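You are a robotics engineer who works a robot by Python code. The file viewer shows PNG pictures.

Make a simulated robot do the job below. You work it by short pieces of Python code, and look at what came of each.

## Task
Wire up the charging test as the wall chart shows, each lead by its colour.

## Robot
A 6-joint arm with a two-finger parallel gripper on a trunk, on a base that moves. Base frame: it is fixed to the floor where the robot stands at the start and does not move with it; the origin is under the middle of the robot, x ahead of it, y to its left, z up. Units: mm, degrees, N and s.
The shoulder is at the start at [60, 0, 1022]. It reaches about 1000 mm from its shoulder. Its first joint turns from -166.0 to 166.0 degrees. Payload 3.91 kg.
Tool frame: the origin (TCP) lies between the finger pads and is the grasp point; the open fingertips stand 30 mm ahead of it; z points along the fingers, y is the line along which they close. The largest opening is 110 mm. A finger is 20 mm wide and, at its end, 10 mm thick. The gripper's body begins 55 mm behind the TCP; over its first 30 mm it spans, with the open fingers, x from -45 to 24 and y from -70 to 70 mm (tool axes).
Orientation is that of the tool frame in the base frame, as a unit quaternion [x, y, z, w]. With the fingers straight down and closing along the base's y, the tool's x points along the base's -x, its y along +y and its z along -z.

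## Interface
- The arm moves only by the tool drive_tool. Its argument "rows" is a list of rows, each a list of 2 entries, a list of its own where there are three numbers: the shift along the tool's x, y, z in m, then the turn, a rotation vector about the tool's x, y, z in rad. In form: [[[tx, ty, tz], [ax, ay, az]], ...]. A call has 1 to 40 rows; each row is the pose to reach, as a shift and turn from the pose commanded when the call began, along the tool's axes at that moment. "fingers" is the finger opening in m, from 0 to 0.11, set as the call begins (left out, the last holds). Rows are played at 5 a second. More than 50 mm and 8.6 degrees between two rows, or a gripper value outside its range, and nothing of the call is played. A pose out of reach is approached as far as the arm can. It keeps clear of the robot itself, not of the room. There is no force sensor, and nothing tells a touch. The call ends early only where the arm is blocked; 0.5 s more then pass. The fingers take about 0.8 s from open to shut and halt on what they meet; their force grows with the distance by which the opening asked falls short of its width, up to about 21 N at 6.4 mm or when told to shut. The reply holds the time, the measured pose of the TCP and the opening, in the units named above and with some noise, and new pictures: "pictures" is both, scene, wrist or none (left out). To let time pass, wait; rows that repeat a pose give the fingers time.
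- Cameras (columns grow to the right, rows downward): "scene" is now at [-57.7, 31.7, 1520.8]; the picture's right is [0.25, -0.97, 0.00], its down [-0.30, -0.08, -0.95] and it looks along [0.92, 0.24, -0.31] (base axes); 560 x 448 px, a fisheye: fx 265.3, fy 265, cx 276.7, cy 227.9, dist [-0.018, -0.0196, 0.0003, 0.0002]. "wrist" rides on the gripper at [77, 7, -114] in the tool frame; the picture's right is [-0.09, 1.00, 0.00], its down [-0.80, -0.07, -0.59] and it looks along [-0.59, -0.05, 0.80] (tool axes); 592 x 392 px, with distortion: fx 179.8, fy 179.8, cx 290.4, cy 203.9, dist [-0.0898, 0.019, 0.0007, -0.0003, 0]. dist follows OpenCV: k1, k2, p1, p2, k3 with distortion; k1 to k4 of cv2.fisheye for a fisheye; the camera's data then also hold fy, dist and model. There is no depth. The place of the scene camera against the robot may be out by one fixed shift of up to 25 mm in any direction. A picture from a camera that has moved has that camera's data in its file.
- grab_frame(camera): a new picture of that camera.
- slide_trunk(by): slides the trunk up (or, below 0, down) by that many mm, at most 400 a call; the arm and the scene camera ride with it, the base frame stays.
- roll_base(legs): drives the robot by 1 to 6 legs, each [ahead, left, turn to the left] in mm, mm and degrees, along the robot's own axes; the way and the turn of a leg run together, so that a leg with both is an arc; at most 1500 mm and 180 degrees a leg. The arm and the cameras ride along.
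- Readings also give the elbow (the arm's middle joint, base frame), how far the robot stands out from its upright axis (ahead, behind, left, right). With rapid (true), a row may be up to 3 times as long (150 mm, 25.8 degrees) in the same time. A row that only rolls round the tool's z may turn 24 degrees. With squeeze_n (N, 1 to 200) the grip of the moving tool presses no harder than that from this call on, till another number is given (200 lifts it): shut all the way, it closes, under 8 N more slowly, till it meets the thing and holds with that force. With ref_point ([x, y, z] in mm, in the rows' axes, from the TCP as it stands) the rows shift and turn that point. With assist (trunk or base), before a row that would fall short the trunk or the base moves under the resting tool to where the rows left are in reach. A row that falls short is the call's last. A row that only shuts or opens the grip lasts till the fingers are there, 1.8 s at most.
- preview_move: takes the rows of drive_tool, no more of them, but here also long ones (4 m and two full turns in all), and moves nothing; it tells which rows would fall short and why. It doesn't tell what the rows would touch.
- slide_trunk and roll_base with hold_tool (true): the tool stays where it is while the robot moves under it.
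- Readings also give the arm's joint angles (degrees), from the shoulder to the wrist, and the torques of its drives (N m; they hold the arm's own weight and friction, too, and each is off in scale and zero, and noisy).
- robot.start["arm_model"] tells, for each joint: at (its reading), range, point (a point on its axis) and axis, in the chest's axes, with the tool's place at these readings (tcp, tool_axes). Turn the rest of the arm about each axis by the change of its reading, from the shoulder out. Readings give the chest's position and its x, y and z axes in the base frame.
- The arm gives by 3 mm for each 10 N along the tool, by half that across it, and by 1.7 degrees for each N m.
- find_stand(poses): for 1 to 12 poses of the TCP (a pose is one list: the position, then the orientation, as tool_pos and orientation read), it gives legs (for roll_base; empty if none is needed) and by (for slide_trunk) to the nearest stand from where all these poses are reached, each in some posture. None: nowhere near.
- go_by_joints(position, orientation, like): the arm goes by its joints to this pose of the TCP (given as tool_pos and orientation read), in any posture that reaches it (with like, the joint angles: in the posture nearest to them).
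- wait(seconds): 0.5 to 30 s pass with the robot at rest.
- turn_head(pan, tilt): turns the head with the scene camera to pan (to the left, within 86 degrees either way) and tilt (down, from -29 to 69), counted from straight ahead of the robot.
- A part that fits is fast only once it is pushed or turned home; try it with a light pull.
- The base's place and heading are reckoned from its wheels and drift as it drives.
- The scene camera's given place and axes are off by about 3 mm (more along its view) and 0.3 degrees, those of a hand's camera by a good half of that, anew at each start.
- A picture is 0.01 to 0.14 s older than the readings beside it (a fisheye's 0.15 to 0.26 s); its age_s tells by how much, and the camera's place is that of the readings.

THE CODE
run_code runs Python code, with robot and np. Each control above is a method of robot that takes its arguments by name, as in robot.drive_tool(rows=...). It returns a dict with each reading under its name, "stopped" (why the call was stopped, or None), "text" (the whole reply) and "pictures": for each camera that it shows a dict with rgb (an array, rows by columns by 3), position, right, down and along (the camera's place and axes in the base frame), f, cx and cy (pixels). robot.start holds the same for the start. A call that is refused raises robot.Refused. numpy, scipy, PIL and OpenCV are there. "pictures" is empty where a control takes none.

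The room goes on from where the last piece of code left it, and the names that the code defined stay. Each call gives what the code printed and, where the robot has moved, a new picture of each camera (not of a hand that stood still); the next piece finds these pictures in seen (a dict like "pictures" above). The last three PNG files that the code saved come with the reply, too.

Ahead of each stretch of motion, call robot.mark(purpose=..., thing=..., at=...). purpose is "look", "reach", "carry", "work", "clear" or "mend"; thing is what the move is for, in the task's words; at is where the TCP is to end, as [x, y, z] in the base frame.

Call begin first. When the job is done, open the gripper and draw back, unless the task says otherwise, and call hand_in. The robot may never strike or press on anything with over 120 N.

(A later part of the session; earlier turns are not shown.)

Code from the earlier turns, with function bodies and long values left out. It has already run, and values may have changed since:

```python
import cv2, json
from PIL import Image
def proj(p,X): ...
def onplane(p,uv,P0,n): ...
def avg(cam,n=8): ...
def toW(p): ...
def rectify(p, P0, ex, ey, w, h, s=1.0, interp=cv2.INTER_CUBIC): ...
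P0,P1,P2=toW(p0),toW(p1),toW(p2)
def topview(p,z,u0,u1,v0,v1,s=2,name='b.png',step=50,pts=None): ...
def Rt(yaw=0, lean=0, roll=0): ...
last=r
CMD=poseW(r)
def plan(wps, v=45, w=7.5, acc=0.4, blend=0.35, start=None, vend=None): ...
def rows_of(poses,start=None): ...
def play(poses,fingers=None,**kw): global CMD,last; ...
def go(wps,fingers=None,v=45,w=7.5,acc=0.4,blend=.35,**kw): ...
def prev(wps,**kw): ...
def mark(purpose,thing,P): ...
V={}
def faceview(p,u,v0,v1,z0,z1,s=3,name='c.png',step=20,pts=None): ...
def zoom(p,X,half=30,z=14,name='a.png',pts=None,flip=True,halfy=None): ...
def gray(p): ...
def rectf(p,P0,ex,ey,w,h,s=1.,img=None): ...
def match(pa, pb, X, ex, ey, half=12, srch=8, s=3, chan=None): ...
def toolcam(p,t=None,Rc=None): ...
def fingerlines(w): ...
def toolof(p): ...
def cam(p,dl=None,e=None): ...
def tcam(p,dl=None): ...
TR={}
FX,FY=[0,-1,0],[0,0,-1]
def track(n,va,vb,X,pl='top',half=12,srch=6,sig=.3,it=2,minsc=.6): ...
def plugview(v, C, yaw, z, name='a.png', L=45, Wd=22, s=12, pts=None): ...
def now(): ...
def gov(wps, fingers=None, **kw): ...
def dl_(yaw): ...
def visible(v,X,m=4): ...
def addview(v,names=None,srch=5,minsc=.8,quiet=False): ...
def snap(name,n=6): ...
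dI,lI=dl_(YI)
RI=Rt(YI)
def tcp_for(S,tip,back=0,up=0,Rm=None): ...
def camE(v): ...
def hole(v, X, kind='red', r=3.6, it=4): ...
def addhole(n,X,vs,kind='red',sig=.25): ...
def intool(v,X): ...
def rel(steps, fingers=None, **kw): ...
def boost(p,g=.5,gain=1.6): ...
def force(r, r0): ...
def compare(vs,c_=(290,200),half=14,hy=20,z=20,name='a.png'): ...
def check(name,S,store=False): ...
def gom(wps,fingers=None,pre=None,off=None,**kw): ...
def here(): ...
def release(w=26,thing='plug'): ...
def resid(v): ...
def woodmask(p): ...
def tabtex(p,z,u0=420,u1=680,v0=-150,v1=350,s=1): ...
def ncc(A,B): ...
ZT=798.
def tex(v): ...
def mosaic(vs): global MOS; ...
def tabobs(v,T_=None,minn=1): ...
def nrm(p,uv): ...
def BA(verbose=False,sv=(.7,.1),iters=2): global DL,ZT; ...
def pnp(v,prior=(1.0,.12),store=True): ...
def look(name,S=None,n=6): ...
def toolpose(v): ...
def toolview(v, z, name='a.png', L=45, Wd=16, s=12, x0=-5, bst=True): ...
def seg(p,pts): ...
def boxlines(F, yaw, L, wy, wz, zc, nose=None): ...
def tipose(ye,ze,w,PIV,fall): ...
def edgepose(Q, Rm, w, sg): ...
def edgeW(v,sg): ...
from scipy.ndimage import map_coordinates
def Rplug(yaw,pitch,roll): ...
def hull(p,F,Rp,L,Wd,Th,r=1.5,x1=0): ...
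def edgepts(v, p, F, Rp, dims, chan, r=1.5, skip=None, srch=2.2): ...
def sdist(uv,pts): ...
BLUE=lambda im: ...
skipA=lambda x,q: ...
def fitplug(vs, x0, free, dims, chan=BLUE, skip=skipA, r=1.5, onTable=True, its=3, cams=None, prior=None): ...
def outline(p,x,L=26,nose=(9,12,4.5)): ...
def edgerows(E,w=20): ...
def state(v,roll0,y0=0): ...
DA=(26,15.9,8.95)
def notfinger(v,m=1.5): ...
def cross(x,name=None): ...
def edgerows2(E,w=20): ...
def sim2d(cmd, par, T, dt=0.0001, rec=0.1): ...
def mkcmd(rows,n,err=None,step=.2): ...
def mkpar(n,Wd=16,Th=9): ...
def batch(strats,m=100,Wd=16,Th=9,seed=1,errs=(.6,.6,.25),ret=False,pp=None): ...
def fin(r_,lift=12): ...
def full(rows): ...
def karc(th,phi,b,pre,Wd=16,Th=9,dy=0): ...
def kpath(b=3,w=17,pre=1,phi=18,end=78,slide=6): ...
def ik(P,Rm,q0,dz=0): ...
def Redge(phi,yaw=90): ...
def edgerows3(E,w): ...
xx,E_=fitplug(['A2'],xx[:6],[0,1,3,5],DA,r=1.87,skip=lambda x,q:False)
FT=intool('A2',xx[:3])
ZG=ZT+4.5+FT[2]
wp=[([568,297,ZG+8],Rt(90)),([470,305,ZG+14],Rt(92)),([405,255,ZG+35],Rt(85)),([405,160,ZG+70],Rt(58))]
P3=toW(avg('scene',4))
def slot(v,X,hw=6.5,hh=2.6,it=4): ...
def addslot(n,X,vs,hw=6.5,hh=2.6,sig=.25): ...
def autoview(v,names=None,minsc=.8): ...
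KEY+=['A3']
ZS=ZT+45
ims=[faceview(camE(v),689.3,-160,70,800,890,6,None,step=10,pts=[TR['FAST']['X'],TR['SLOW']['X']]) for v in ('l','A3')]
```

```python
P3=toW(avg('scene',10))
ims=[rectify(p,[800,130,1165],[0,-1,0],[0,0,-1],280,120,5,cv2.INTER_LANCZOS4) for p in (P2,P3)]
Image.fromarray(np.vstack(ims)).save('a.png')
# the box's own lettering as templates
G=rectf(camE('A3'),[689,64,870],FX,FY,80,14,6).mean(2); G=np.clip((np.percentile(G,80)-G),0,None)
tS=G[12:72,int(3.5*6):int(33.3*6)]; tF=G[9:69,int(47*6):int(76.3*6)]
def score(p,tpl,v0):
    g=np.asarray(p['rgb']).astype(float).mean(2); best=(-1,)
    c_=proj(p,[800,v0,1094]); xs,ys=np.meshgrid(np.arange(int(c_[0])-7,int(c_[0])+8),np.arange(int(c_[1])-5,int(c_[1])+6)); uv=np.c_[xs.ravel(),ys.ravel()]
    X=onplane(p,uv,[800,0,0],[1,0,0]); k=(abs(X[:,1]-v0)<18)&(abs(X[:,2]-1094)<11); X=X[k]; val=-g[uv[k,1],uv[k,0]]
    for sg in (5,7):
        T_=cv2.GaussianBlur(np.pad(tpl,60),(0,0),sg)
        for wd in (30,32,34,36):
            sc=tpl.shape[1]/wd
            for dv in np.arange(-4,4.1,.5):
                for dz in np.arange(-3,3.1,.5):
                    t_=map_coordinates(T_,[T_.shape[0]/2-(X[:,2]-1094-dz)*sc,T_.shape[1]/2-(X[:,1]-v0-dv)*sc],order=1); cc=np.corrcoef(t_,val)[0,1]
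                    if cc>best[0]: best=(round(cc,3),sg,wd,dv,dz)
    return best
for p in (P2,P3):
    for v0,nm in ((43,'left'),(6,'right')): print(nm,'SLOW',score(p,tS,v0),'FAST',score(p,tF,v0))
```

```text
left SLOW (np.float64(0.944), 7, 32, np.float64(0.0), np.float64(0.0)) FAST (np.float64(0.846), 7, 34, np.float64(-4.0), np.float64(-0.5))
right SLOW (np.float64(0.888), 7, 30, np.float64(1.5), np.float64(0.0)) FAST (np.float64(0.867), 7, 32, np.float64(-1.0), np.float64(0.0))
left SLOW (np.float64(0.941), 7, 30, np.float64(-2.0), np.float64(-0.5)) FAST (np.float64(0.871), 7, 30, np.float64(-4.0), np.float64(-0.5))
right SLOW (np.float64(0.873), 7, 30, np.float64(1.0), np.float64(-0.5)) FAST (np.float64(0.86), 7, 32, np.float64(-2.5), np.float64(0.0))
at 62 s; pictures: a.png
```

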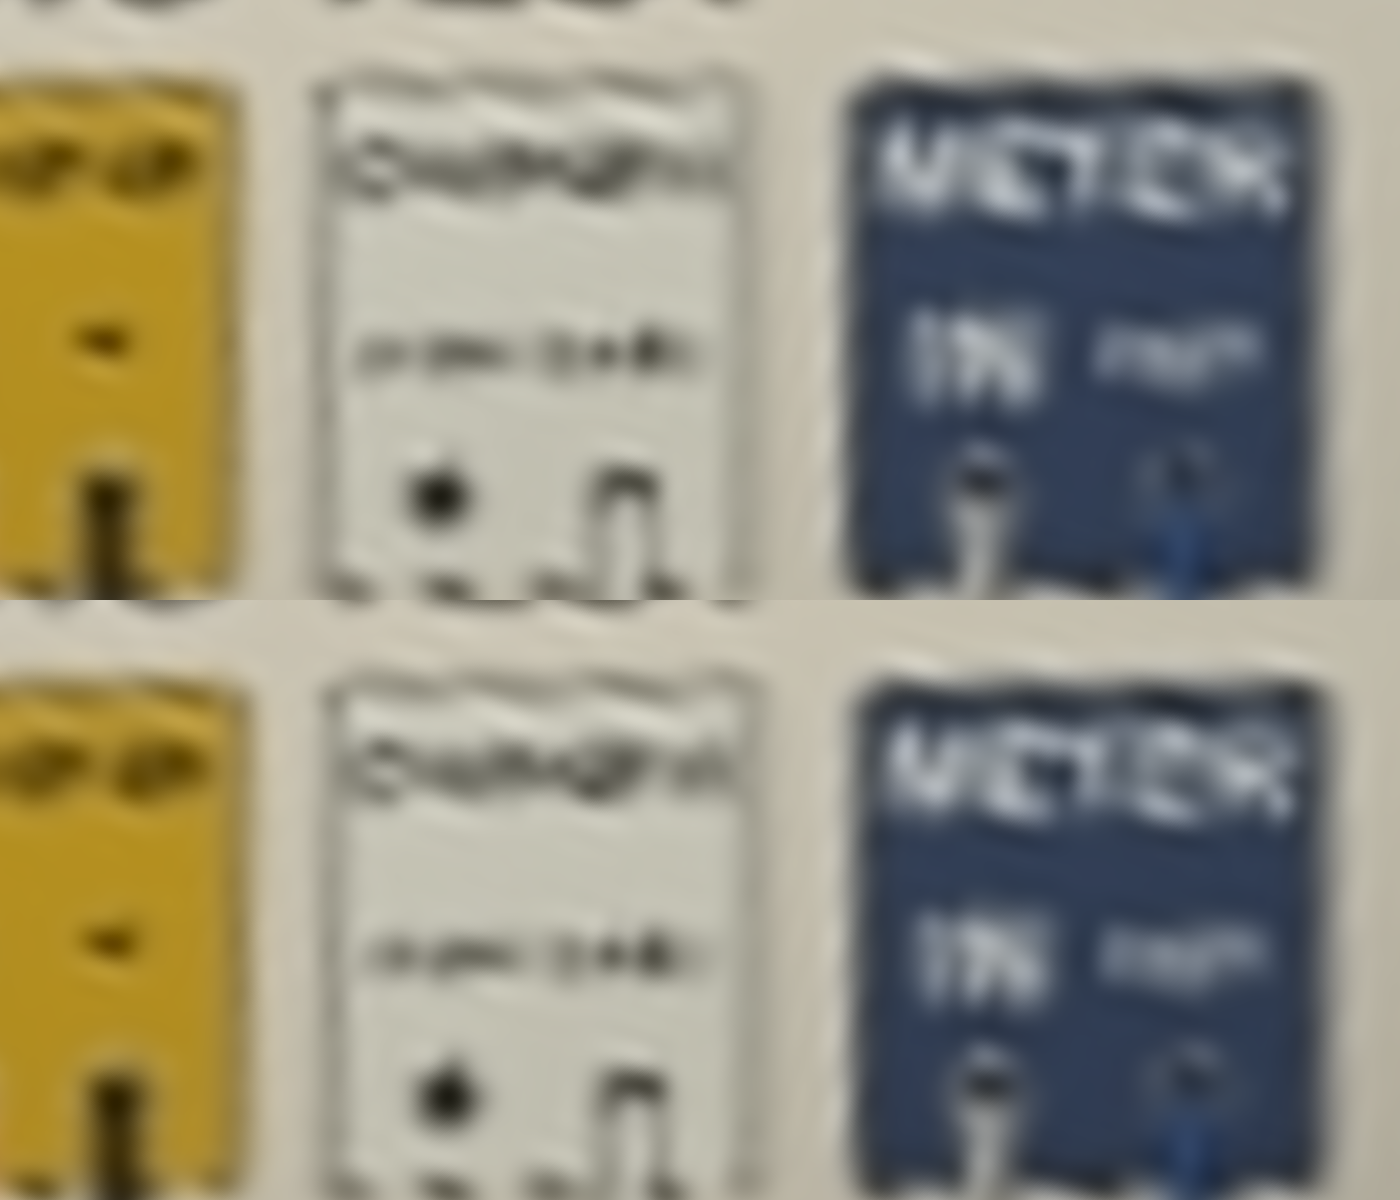

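```python
def inhand(v,F0,dims=DA,r=1.87,free=(0,1,3,5),chan=BLUE,skip=lambda x,q:False):
    # plug's pose in the tool frame; nose along -x
    return fitplug([v],[*F0,180,0,0],list(free),dims,chan=chan,r=r,skip=skip,onTable=False,cams=tcam,its=4)[0]
for v in ('A2','A3'): inhand(v,FT); inhand(v,FT,free=(0,1,3,4,5))
S=TR['FAST']['X'].copy(); S[2]=ZS+.1; tip=FT+[-9,0,0]
OFF=np.array([0.3,-1.8,.2]); Pn=tcp_for(S,tip,5)
wp=[([450,70,915],Rt(28)),([560,5,905],Rt(5)),(Pn-22*dI+[0,0,4],RI),(Pn,RI)]
gom(wp,v=32); R_free=last
look('A4',S); xh=inhand('A4',FT); print(resid('A4'))
zoom(boost(cam('A4')),(290,195),30,14,'a.png',halfy=32,pts=[proj(camE('A4'),S),proj(tcam('A4'),tip),proj(tcam('A4'),tip+[-5,0,0])]+outline(tcam('A4'),xh));
```

```text
fit [-16.63  -0.43  28.09 180.29   0.    -0.05  15.9    8.95   1.87] sd [0.07 0.17 0.55 1.65] rms 0.32 n 82
fit [-17.88  -0.53  28.09 179.59 -18.11  -0.46  15.9    8.95   1.87] sd [0.11 0.18 0.51 2.2  2.86] rms 0.25 n 82
fit [-16.9   -1.14  28.09 182.14   0.    -5.46  15.9    8.95   1.87] sd [0.12 0.15 0.46 2.25] rms 0.46 n 72
fit [-18.54  -0.71  28.09 179.45 -25.92  -0.59  15.9    8.95   1.87] sd [0.3  0.13 0.65 4.6  3.01] rms 0.31 n 69
t 65.9 P [658.93   2.77 871.6 ] ylr [ 1.24 -0.14 -0.09] w 15.0 stop None 
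  q [-6.2, 53.8, 0.0, 69.4, -0.1, 56.8, 5.2] tq [-0.13, -24.17, -0.96, -5.62, -0.82, 0.07, 0.15]
  err [ 0.9  -0.76 -0.53] rows 14
A4 pnp (8, 40, 0.11, []) model-cmd [ 1.2  -0.92 -0.14] ylr [ 1.05 -0.31 -0.15] ('socket in tool', array([-30.13,  -0.98,  27.44]))
fit [-16.56  -0.38  28.09 180.24   0.    -0.05  15.9    8.95   1.87] sd [0.07 0.19 0.6  1.85] rms 0.32 n 83
{'BOO': [0.3, 0.0], 'boostm': [0.1, 0.0], 'TER': [0.1, -0.0], 'minus': [0.0, 0.1], 'SG': [-0.2, 0.2], 'FAST': [-0.2, -0.0], 'SLOW': [0.0, -0.0], 'tFAST': [-0.0, -0.0]}
at 66 s; pictures: scene, wrist, a.png
```

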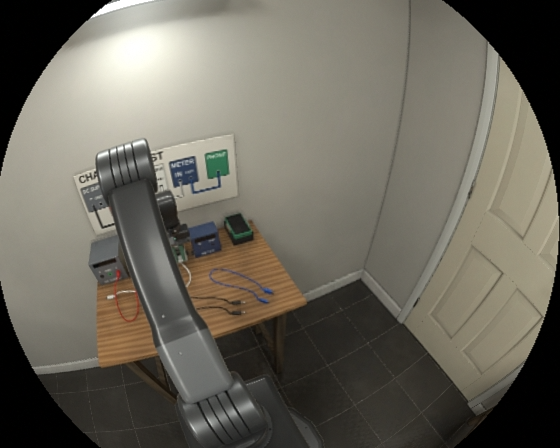

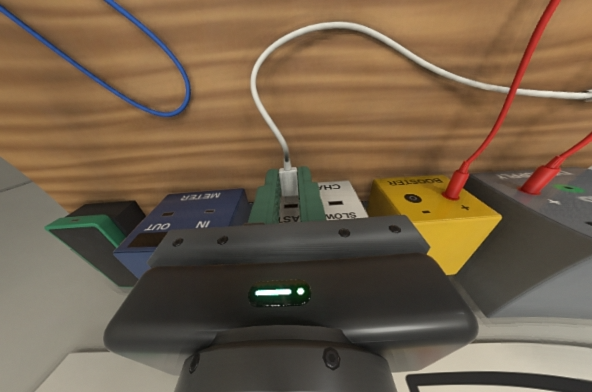

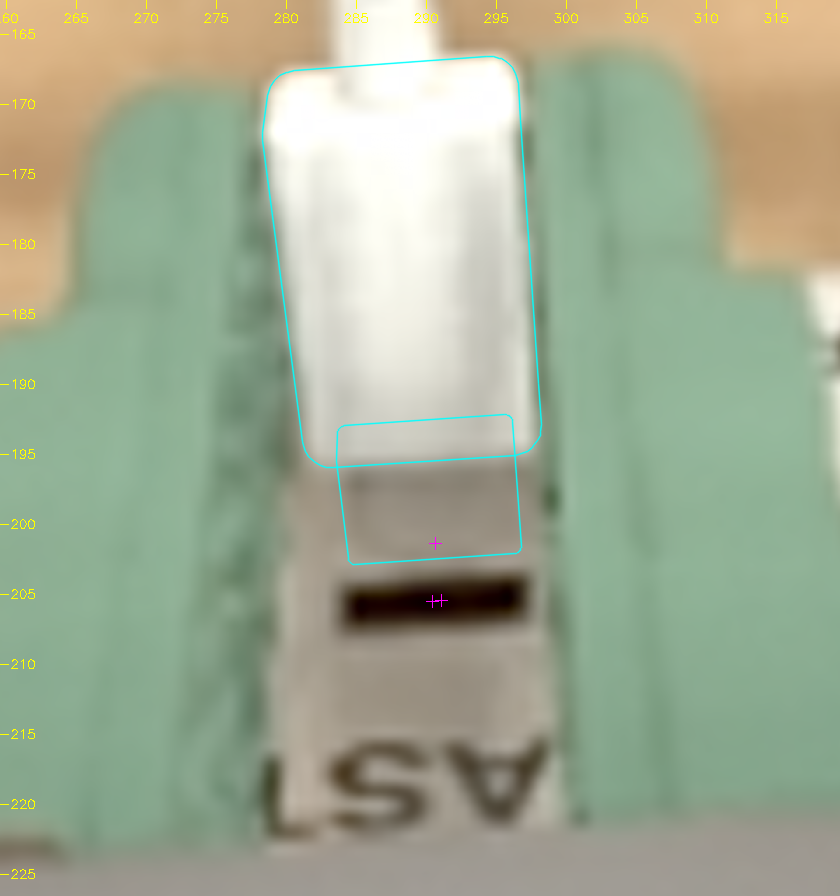

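```python
TR['FAST']['dead']=True
mark('work','white plug into charger FAST',tcp_for(S,tip,-9))
rel([(2.5,-.4,.7),(5.5,-.4,.7),(8.5,-.4,.7)])
look('A5',S); print(force(last,R_free)); compare(['A4','A5'],(290,190),18,28,16)
```

```text
t 66.8 P [665.48   2.14 871.2 ] ylr [ 1.02 -0.52 -0.24] w 15.0 stop None 
  q [-6.2, 54.6, 0.0, 67.5, -0.1, 58.2, 5.2] tq [-0.32, -24.3, -0.85, -7.84, -0.79, -0.72, 0.04]
  err [-1.06 -1.12 -1.63] rows 3
  cam-tool [-0.92 -0.45 -0.11] [ 1.05 -0.37 -0.05]
A5 pnp (8, 39, 0.11, []) model-cmd [-0.33 -0.32 -0.07] ylr [ 1.01 -0.54 -0.21] ('socket in tool', array([-23.33,  -1.05,  28.09]))
[-3.57 -0.73  0.17]
at 67 s; pictures: scene, wrist, a.png
```

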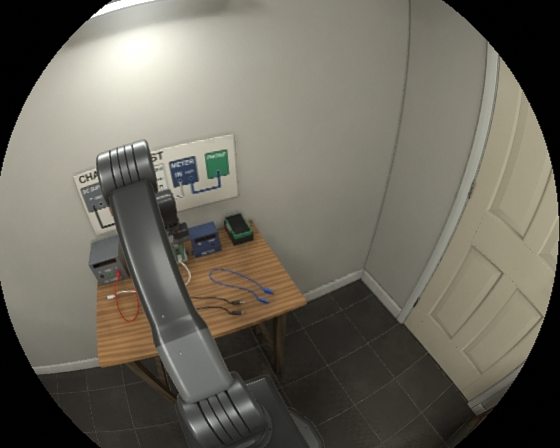

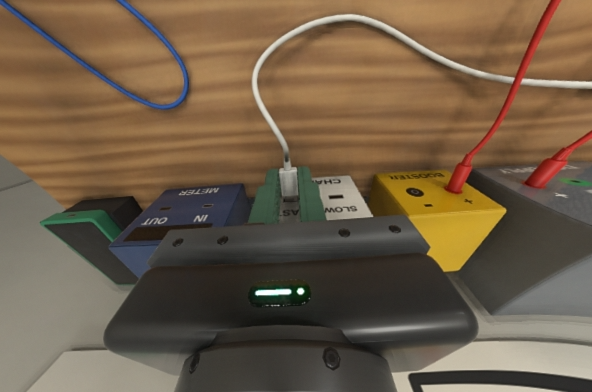

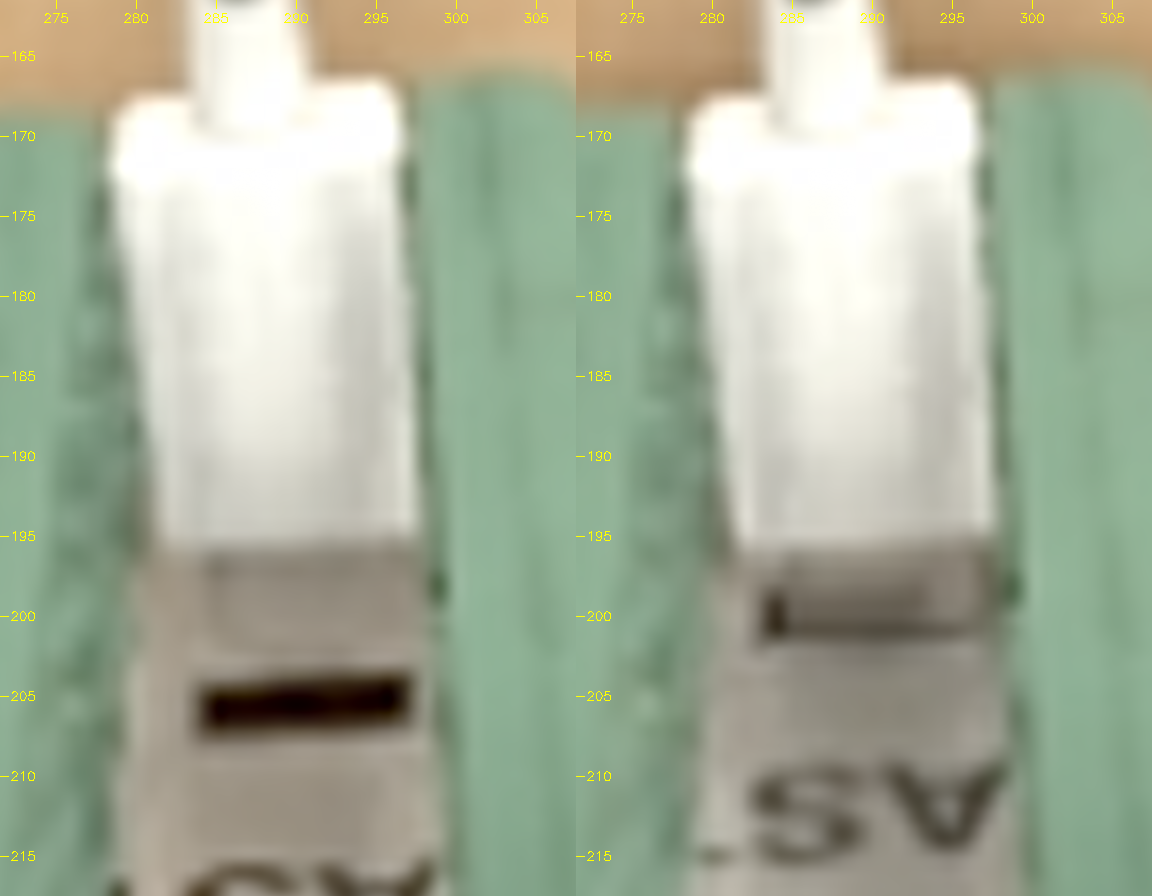

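```python
rel([(1.5,-.6,0),(4,-.6,0)])
look('A6',S); print(force(last,R_free)); compare(['A5','A6'],(290,190),18,28,16)
```

```text
t 67.5 P [670.31   2.32 872.  ] ylr [ 1.13 -0.7   0.03] w 15.0 stop None 
  q [-6.0, 55.2, 0.0, 66.4, 0.0, 59.0, 4.9] tq [0.35, -23.83, -0.89, -9.72, -1.26, -1.93, 0.18]
  err [-0.24 -0.41 -0.83] rows 2
  cam-tool [-2.83 -0.5  -0.51] [ 1.15 -0.74 -0.03]
A6 pnp (8, 39, 0.11, []) model-cmd [-1.43 -0.76 -0.13] ylr [ 1.13 -0.81 -0.11] ('socket in tool', array([-20.36,  -0.32,  28.1 ]))
[-9.15  0.61  2.2 ]
at 68 s; pictures: scene, wrist, a.png
```

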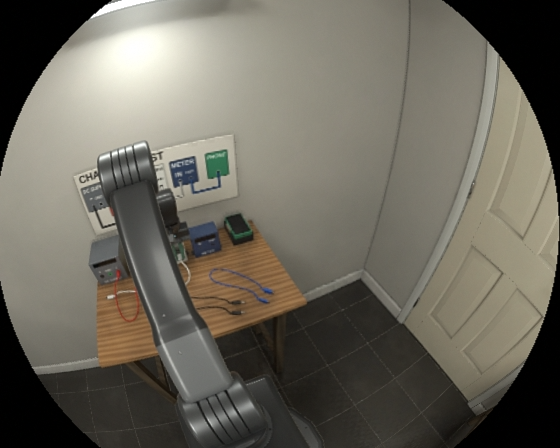

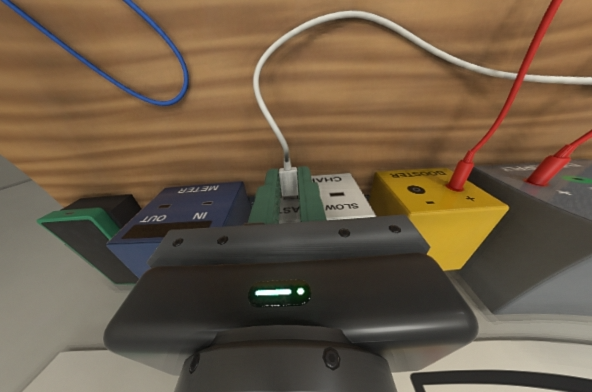

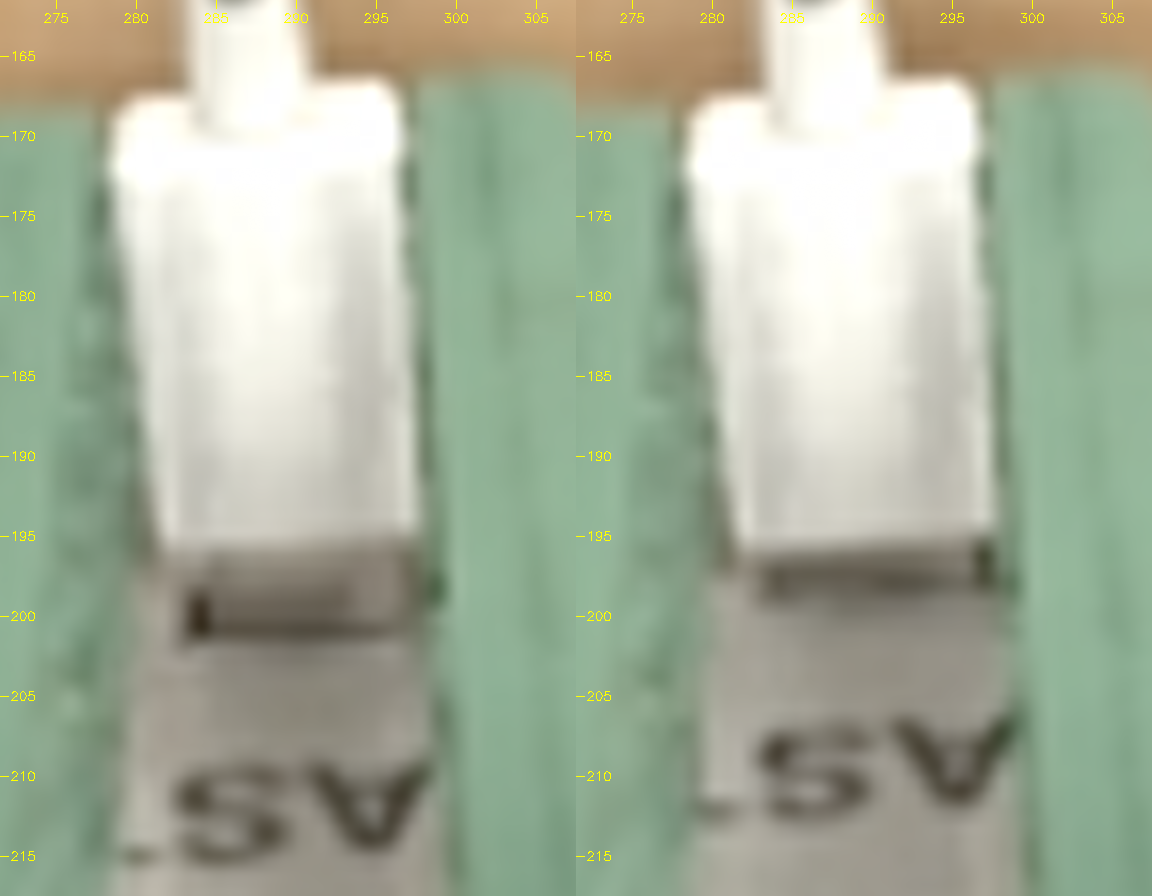

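```python
rel([(2,.1,0),(4,.2,0)])
look('A7',S); print(force(last,R_free)); compare(['A6','A7'],(290,190),18,28,16)
```

```text
t 68.2 P [673.43   2.55 872.2 ] ylr [ 1.13 -0.61 -0.11] w 15.0 stop None 
  q [-6.0, 55.6, 0.0, 65.6, 0.0, 59.4, 5.0] tq [-0.38, -23.64, -0.92, -9.44, -1.16, -1.75, 0.13]
  err [-1.11 -0.44 -0.63] rows 2
  cam-tool [-2.74 -1.22  0.25] [ 1.09 -0.63 -0.08]
A7 pnp (9, 38, 0.09, ['SG']) model-cmd [-1.69 -1.36 -0.21] ylr [ 1.09 -0.63 -0.06] ('socket in tool', array([-16.4 ,  -0.12,  28.17]))
[-8.3  -0.23  1.8 ]
at 68 s; pictures: scene, wrist, a.png
```

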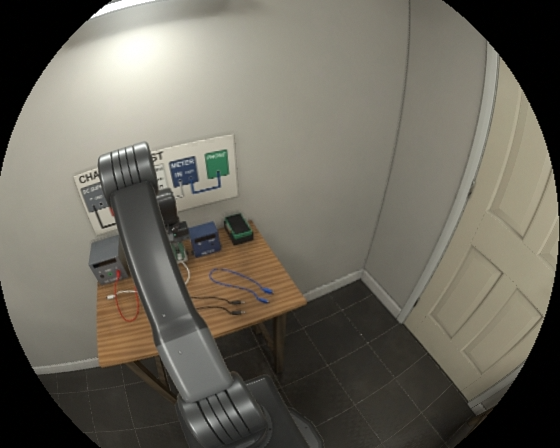

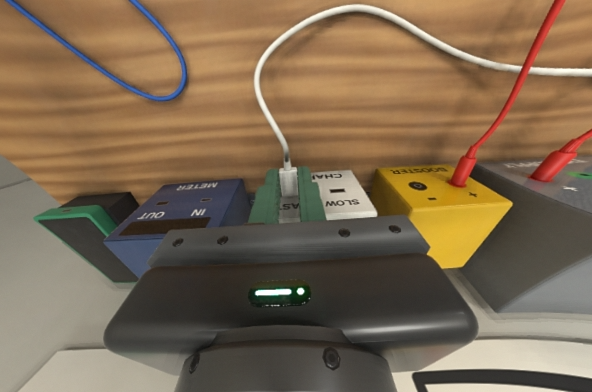

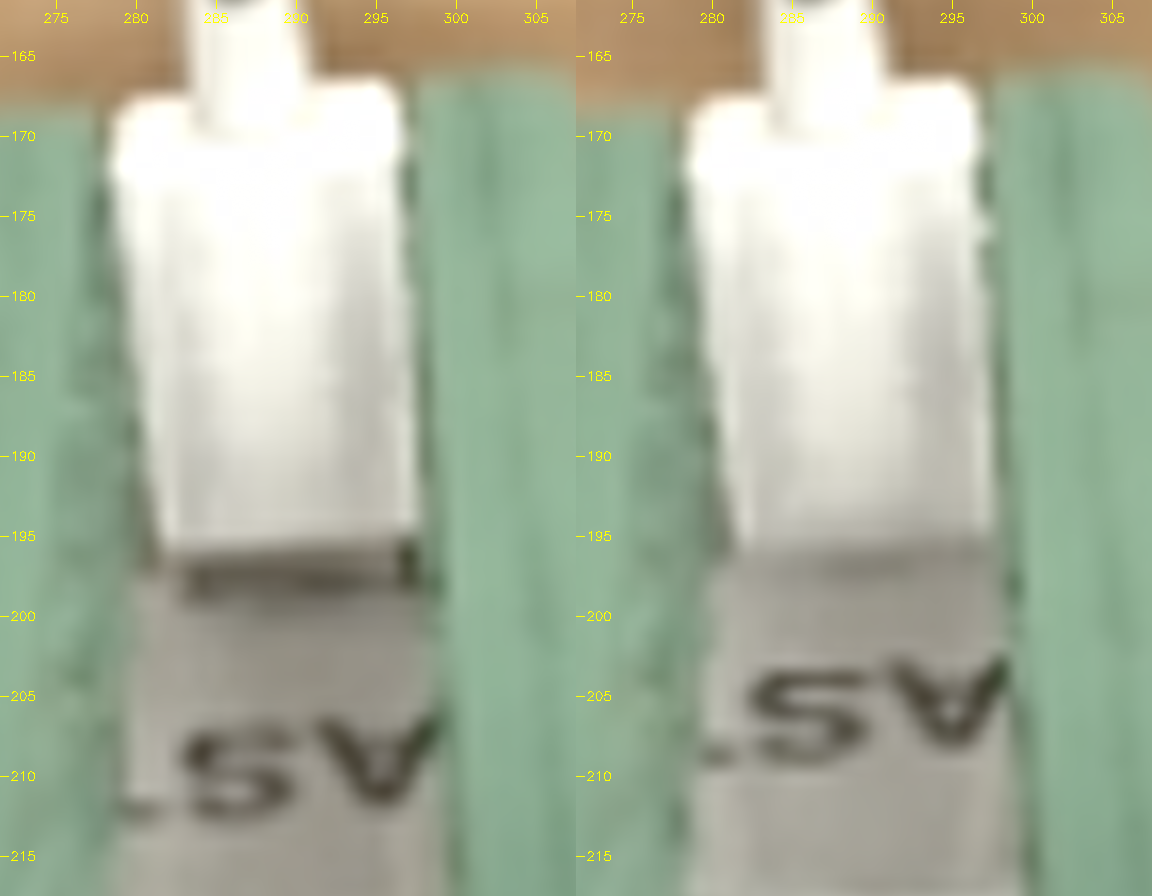

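```python
rel([(2,.1,0)]); look('A8',S); print(force(last,R_free))
rel([(-3.5,0,0),(-6,0,0)]); look('A9',S); print(force(last,R_free))
P3=toW(avg('scene',4)); topview(P3,790,300,760,-380,380,1.7,'b.png'); topview(camE('A4'),803,480,720,-300,370,2.2,'a.png',step=20);
```

```text
t 68.5 P [673.66   2.57 872.3 ] ylr [ 1.02 -0.97 -0.15] w 15.0 stop None 
  q [-6.0, 55.7, 0.0, 65.2, 0.0, 59.9, 4.9] tq [-0.01, -24.2, -0.89, -11.22, -1.27, -2.96, 0.1]
  err [-2.88 -0.55 -0.53] rows 1
  cam-tool [-3.01 -1.06  0.33] [ 1.07 -0.93  0.02]
A8 pnp (9, 38, 0.09, ['SG']) model-cmd [-3.33 -1.38 -0.27] ylr [ 1.09 -0.93 -0.02] ('socket in tool', array([-16.2 ,  -0.17,  28.07]))
[-13.53  -0.11   3.34]
t 69.1 P [673.34   2.59 872.1 ] ylr [ 1.02 -0.2   0.16] w 14.9 stop None 
  q [-6.0, 55.2, 0.0, 66.3, 0.1, 58.6, 5.0] tq [0.48, -24.52, -0.8, -5.37, -0.66, 0.58, 0.04]
  err [ 2.8  -0.43 -0.73] rows 2
  cam-tool [ 2.41 -1.36 -0.62] [ 0.86 -0.06  0.12]
A9 pnp (9, 38, 0.09, ['SG']) model-cmd [ 2.42 -1.47 -0.12] ylr [ 0.95 -0.19  0.11] ('socket in tool', array([-16.34,  -0.15,  28.25]))
[ 2.2   0.27 -1.1 ]
at 69 s; pictures: scene, wrist, b.png, a.png
```

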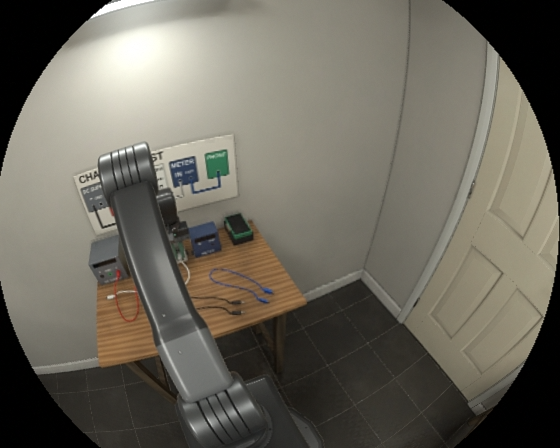

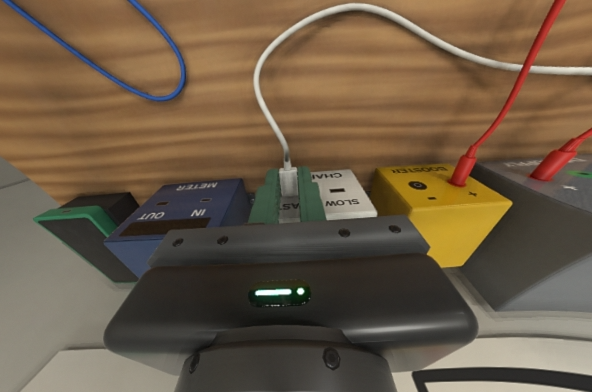

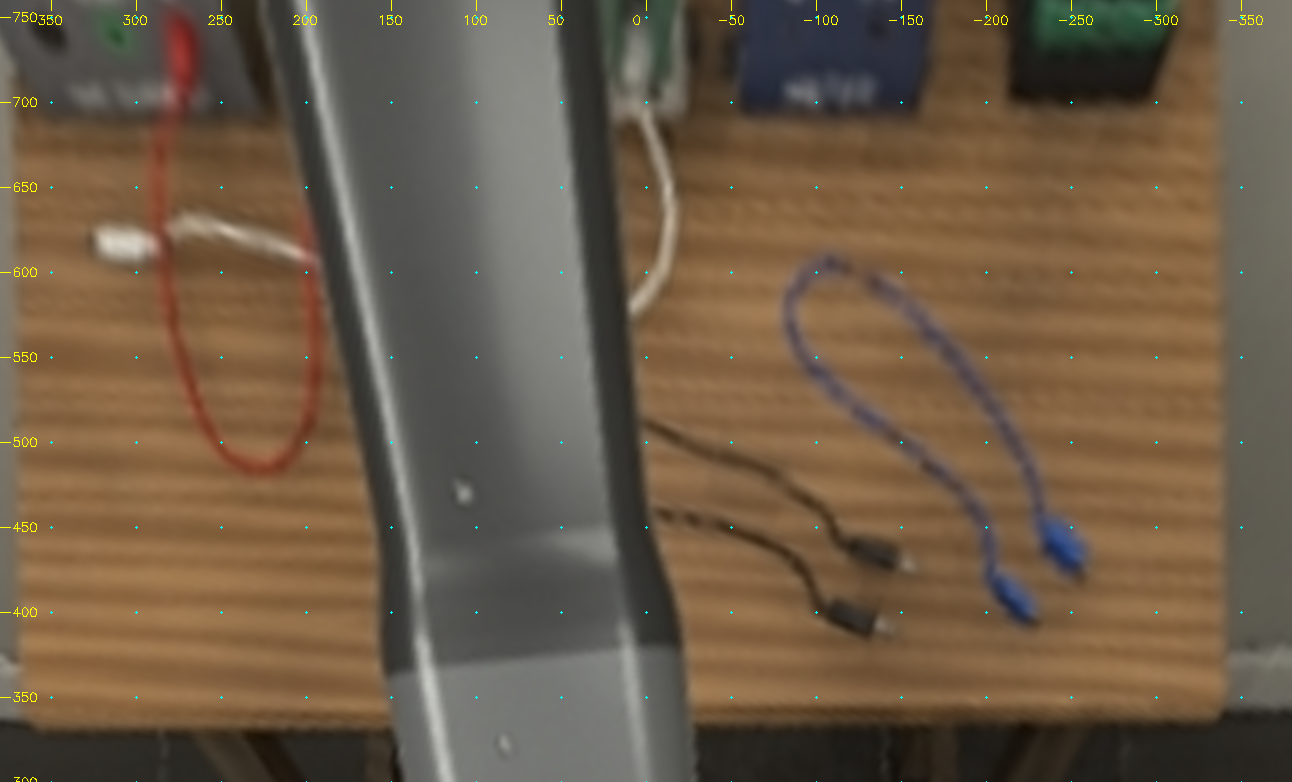

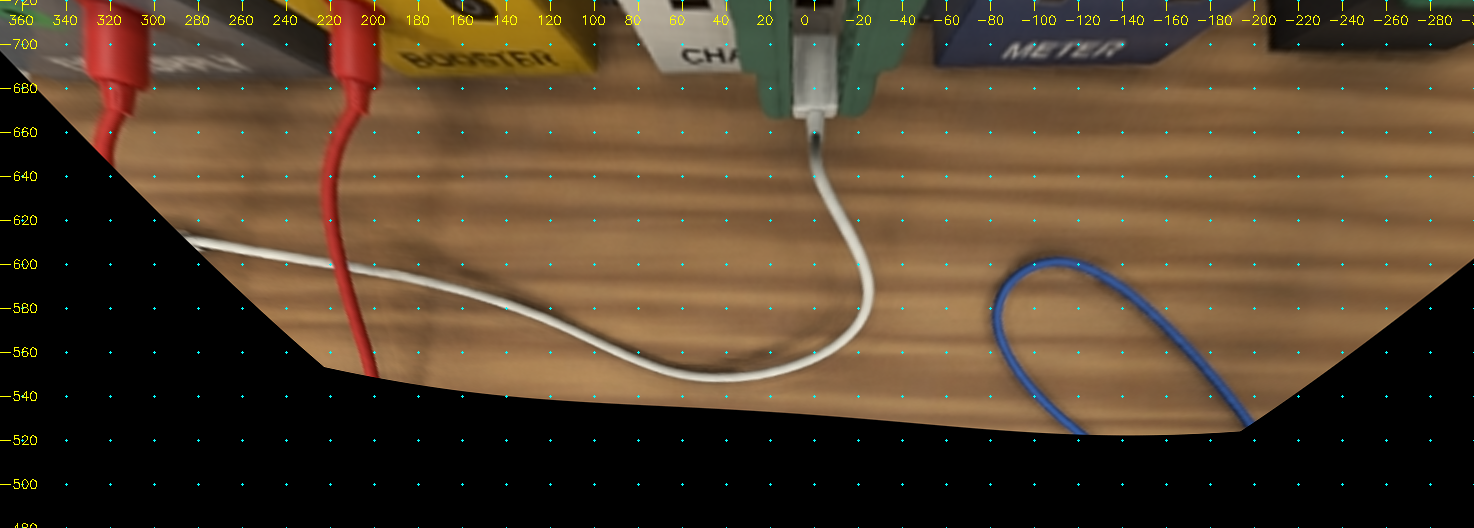

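```python
OFF=np.array([.5,-1.5,.2])
mark('clear','white plug in charger FAST',here()+[-4,0,45])
release(26)
Ph=np.array([606,290,ZT+30+38.])
mark('reach','white lead, USB-C plug',Ph)
wp=[(here()+[-2,0,48],RI),([605,120,915],Rt(42)),(Ph+[0,-10,35],Rt(86)),(Ph,Rt(90))]
gom(wp,v=42,fingers=26)
look('C1')
topview(camE('C1'),804,540,720,180,380,6,'b.png',step=20);
```

```text
t 69.9 P [671.76   2.16 873.9 ] ylr [ 1.13 -0.07  0.25] w 25.9 stop None 
  q [-6.0, 54.9, 0.0, 66.7, 0.1, 58.3, 5.0] tq [0.17, -23.5, -0.91, -6.02, -0.73, 0.13, 0.04]
  err [ 1.22 -0.87  1.07] rows 1
t 74.1 P [605.12 290.84 867.1 ] ylr [90.13  0.03  0.16] w 25.9 stop None 
  q [-33.9, 56.0, 0.0, 65.4, 0.2, 58.6, -56.2] tq [0.2, -24.85, -0.95, -5.64, -0.78, 0.02, 0.07]
  err [-0.38 -0.66  0.16] rows 16
C1 pnp (3, 26, 0.14, []) model-cmd [-1.02 -1.68  0.83] ylr [90.01  0.16  0.2 ]
at 74 s; pictures: scene, wrist, b.png
```

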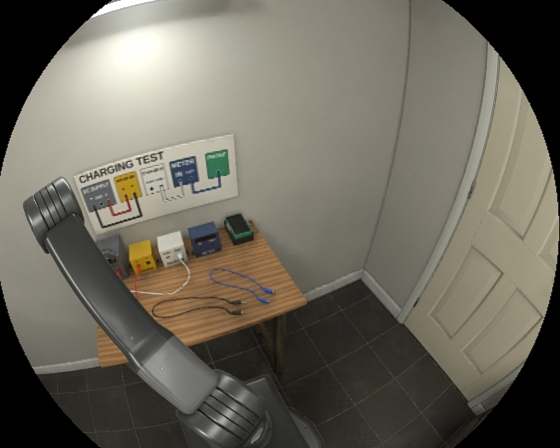

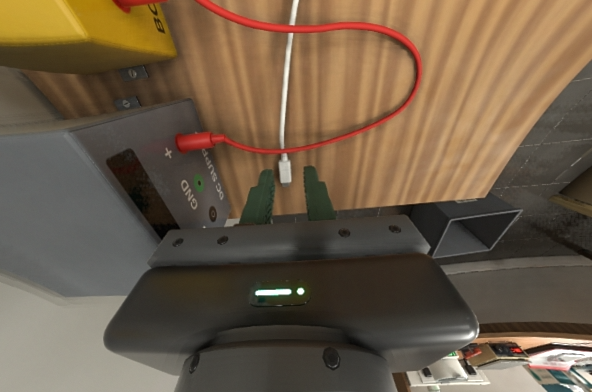

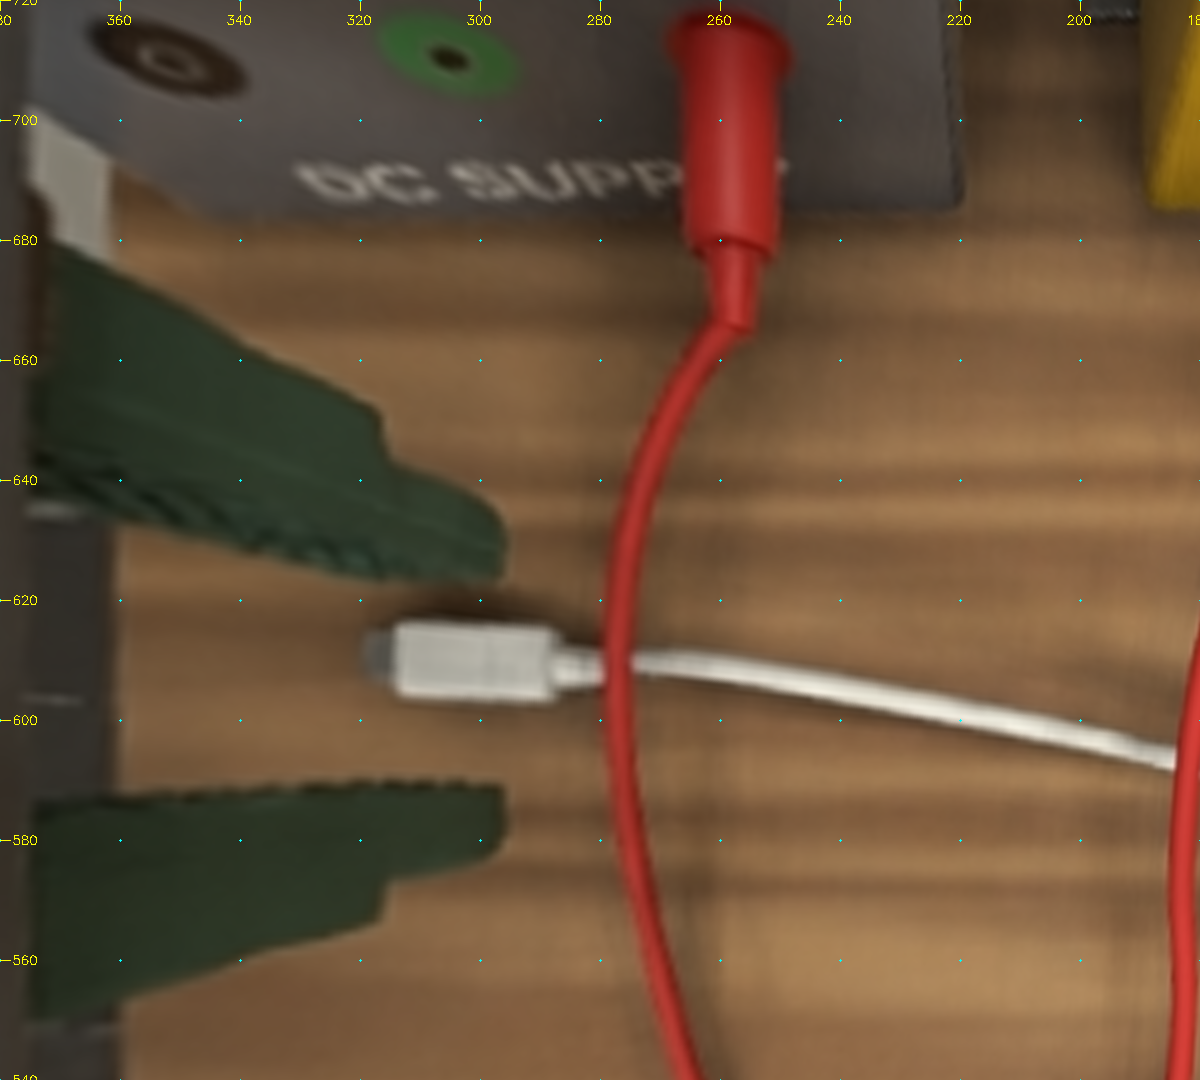

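```python
for v in 'hrst': pnp(v)
xC,E_=fitplug(['a','d','e','h','l','r','v'],[598.7,311,805.5,89,0,90],[0,1,2,3,6,7,8],(25,12.5,7.5),onTable=False,skip=lambda x,q:x[0]<-23); print(ZT)
DC_=(25,xC[6],xC[7]); rC=xC[8]
xc,E_=fitplug(['C1'],[609.8,312.5,803,88,0,0],[0,1,3,5],DC_,r=rC,skip=lambda x,q:False)
xc,E_=fitplug(['C1'],[609.8,312.5,803,88,0,0],[0,1,3,6],DC_,r=rC,skip=lambda x,q:False)
NC=(6.5,8.3,2.5)
Image.fromarray(np.hstack([zoom(camE('C1'),xc[:3]-[0,10,0],20,16,None,halfy=24,pts=outline(camE('C1'),xc,25,NC)),zoom(camE('r'),xC[:3]-[0,10,0],20,16,None,halfy=24,pts=outline(camE('r'),xC,25,NC))])).save('a.png')
```

```text
fit [598.4  311.82 804.49  88.66   0.    90.    12.88   7.4    2.08] sd [0.05 0.11 0.12 0.19 0.35 0.06 0.22] rms 0.34 n 382
799.1375771262985
fit [610.23 313.57 802.92  88.01   0.    -1.11  12.88   7.4    2.08] sd [0.24 0.22 0.93 4.01] rms 0.35 n 59
fit [610.26 313.62 802.84  87.95   0.     0.    12.28   7.4    2.08] sd [0.12 0.14 0.48 0.11] rms 0.27 n 58
at 74 s; pictures: a.png
```

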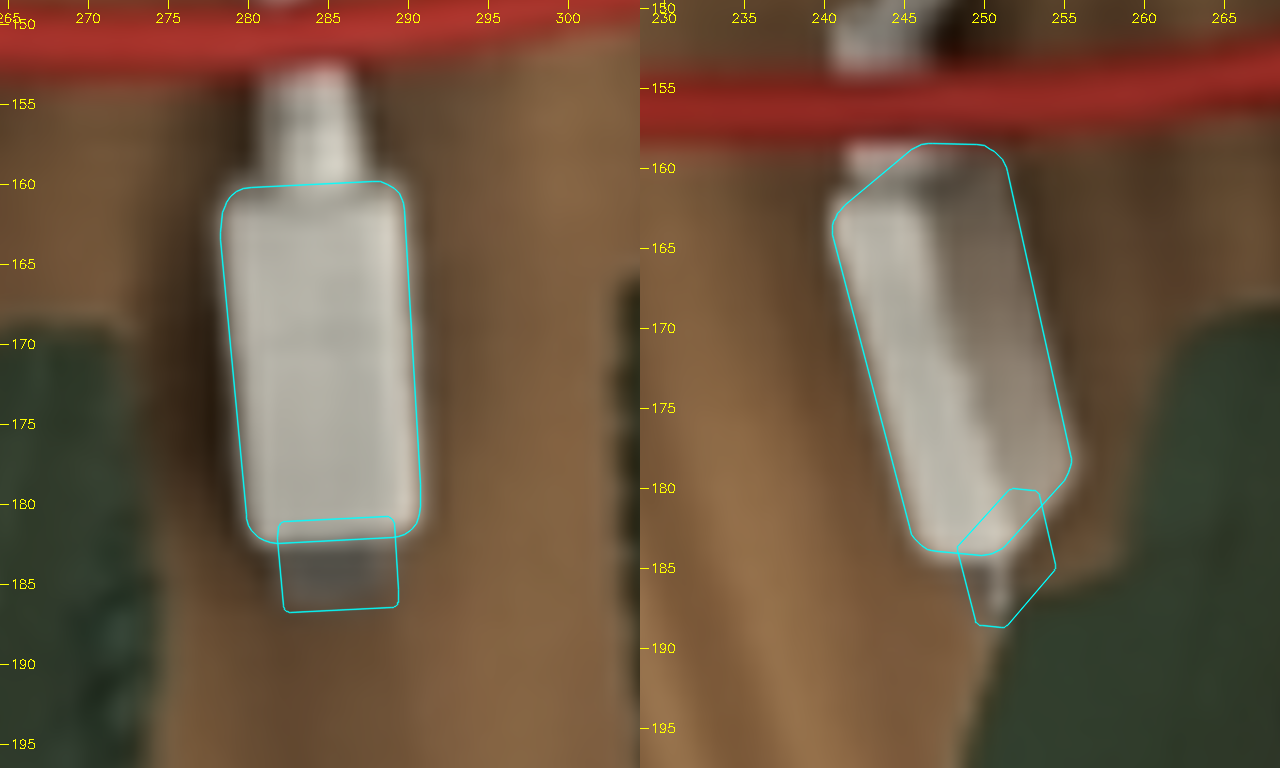

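```python
DC_=(26,12.3,7.4); rC=1.9
OFF=V['C1']['off']+[.4,-.2,.2]
d,l=dl_(88); Pg=np.array([610.2,313.7,ZT+32.4])-16.5*d+.3*l
mark('reach','white lead, USB-C plug',Pg)
gom([(Pg+[0,0,12],Rt(88)),(Pg,Rt(88))],v=18,acc=.5,fingers=22)
play([CMD],fingers=0)
look('C2'); xc,E_=fitplug(['C2'],[610.2,313.6,803,88,0,0],[0,1,3,5],DC_,r=rC,skip=lambda x,q:False); FT=intool('C2',xc[:3]); print(FT)
zoom(boost(camE('C2'),.6,1.3),(288,181),24,20,'a.png',pts=outline(camE('C2'),xc,26,NC));
```

```text
t 75.6 P [610.05 298.65 829.9 ] ylr [88.22  0.28  0.2 ] w 21.9 stop None 
  q [-34.2, 60.1, 0.0, 64.1, 0.5, 55.7, -54.2] tq [0.01, -25.83, -0.6, -5.65, -0.82, 0.0, 0.16]
  err [ 0.1  -0.46 -0.61] rows 5
t 76.3 P [610.46 298.59 829.9 ] ylr [88.22  0.38  0.26] w 11.7 stop None 
  q [-34.1, 60.1, 0.0, 63.9, 0.4, 55.9, -54.2] tq [0.21, -25.14, -0.81, -5.66, -0.79, 0.08, 0.15]
  err [ 0.51 -0.51 -0.61] rows 1
C2 pnp (2, 20, 0.17, []) model-cmd [-0.08 -1.82 -0.25] ylr [88.16  0.33  0.26] 
fit [611.08 313.44 802.84  87.07   0.    -0.08  12.3    7.4    1.9 ] sd [0.22 0.15 0.65 2.57] rms 0.42 n 73
[-15.72  -0.68  27.72]
at 76 s; pictures: scene, wrist, a.png
```

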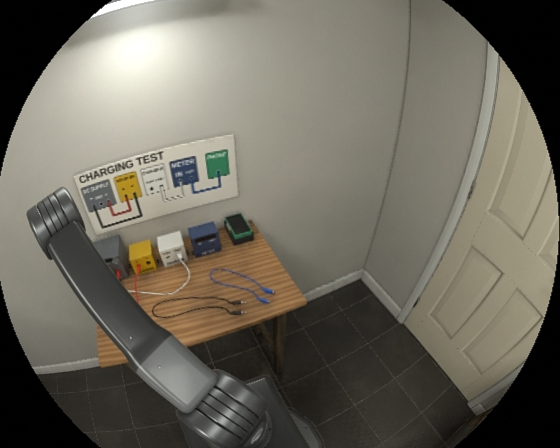

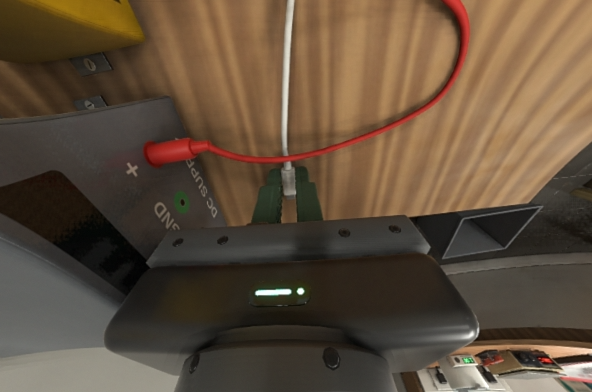

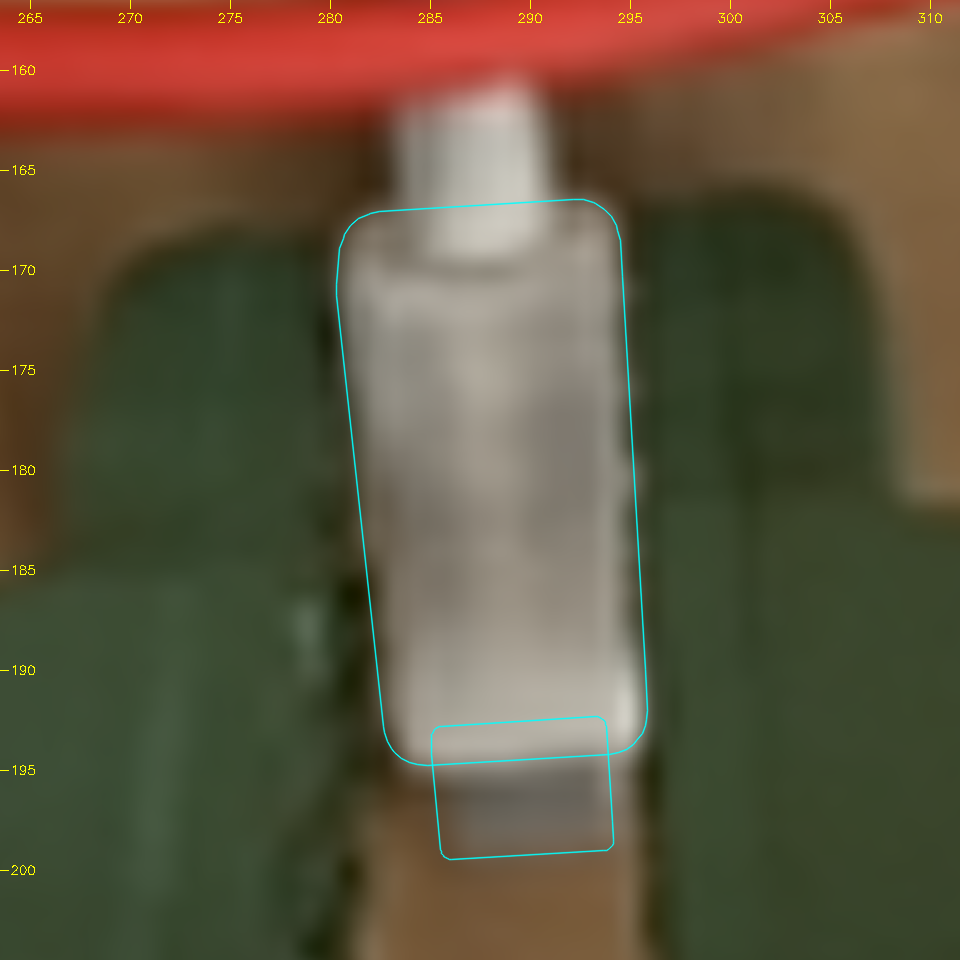

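```python
ims=[faceview(boost(camE(v),.6,1.7),691,-300,-40,800,880,6,None,step=10) for v in ('A4','A9')]
Image.fromarray(np.vstack(ims)).save('a.png')
```

```text
at 76 s; pictures: a.png
```

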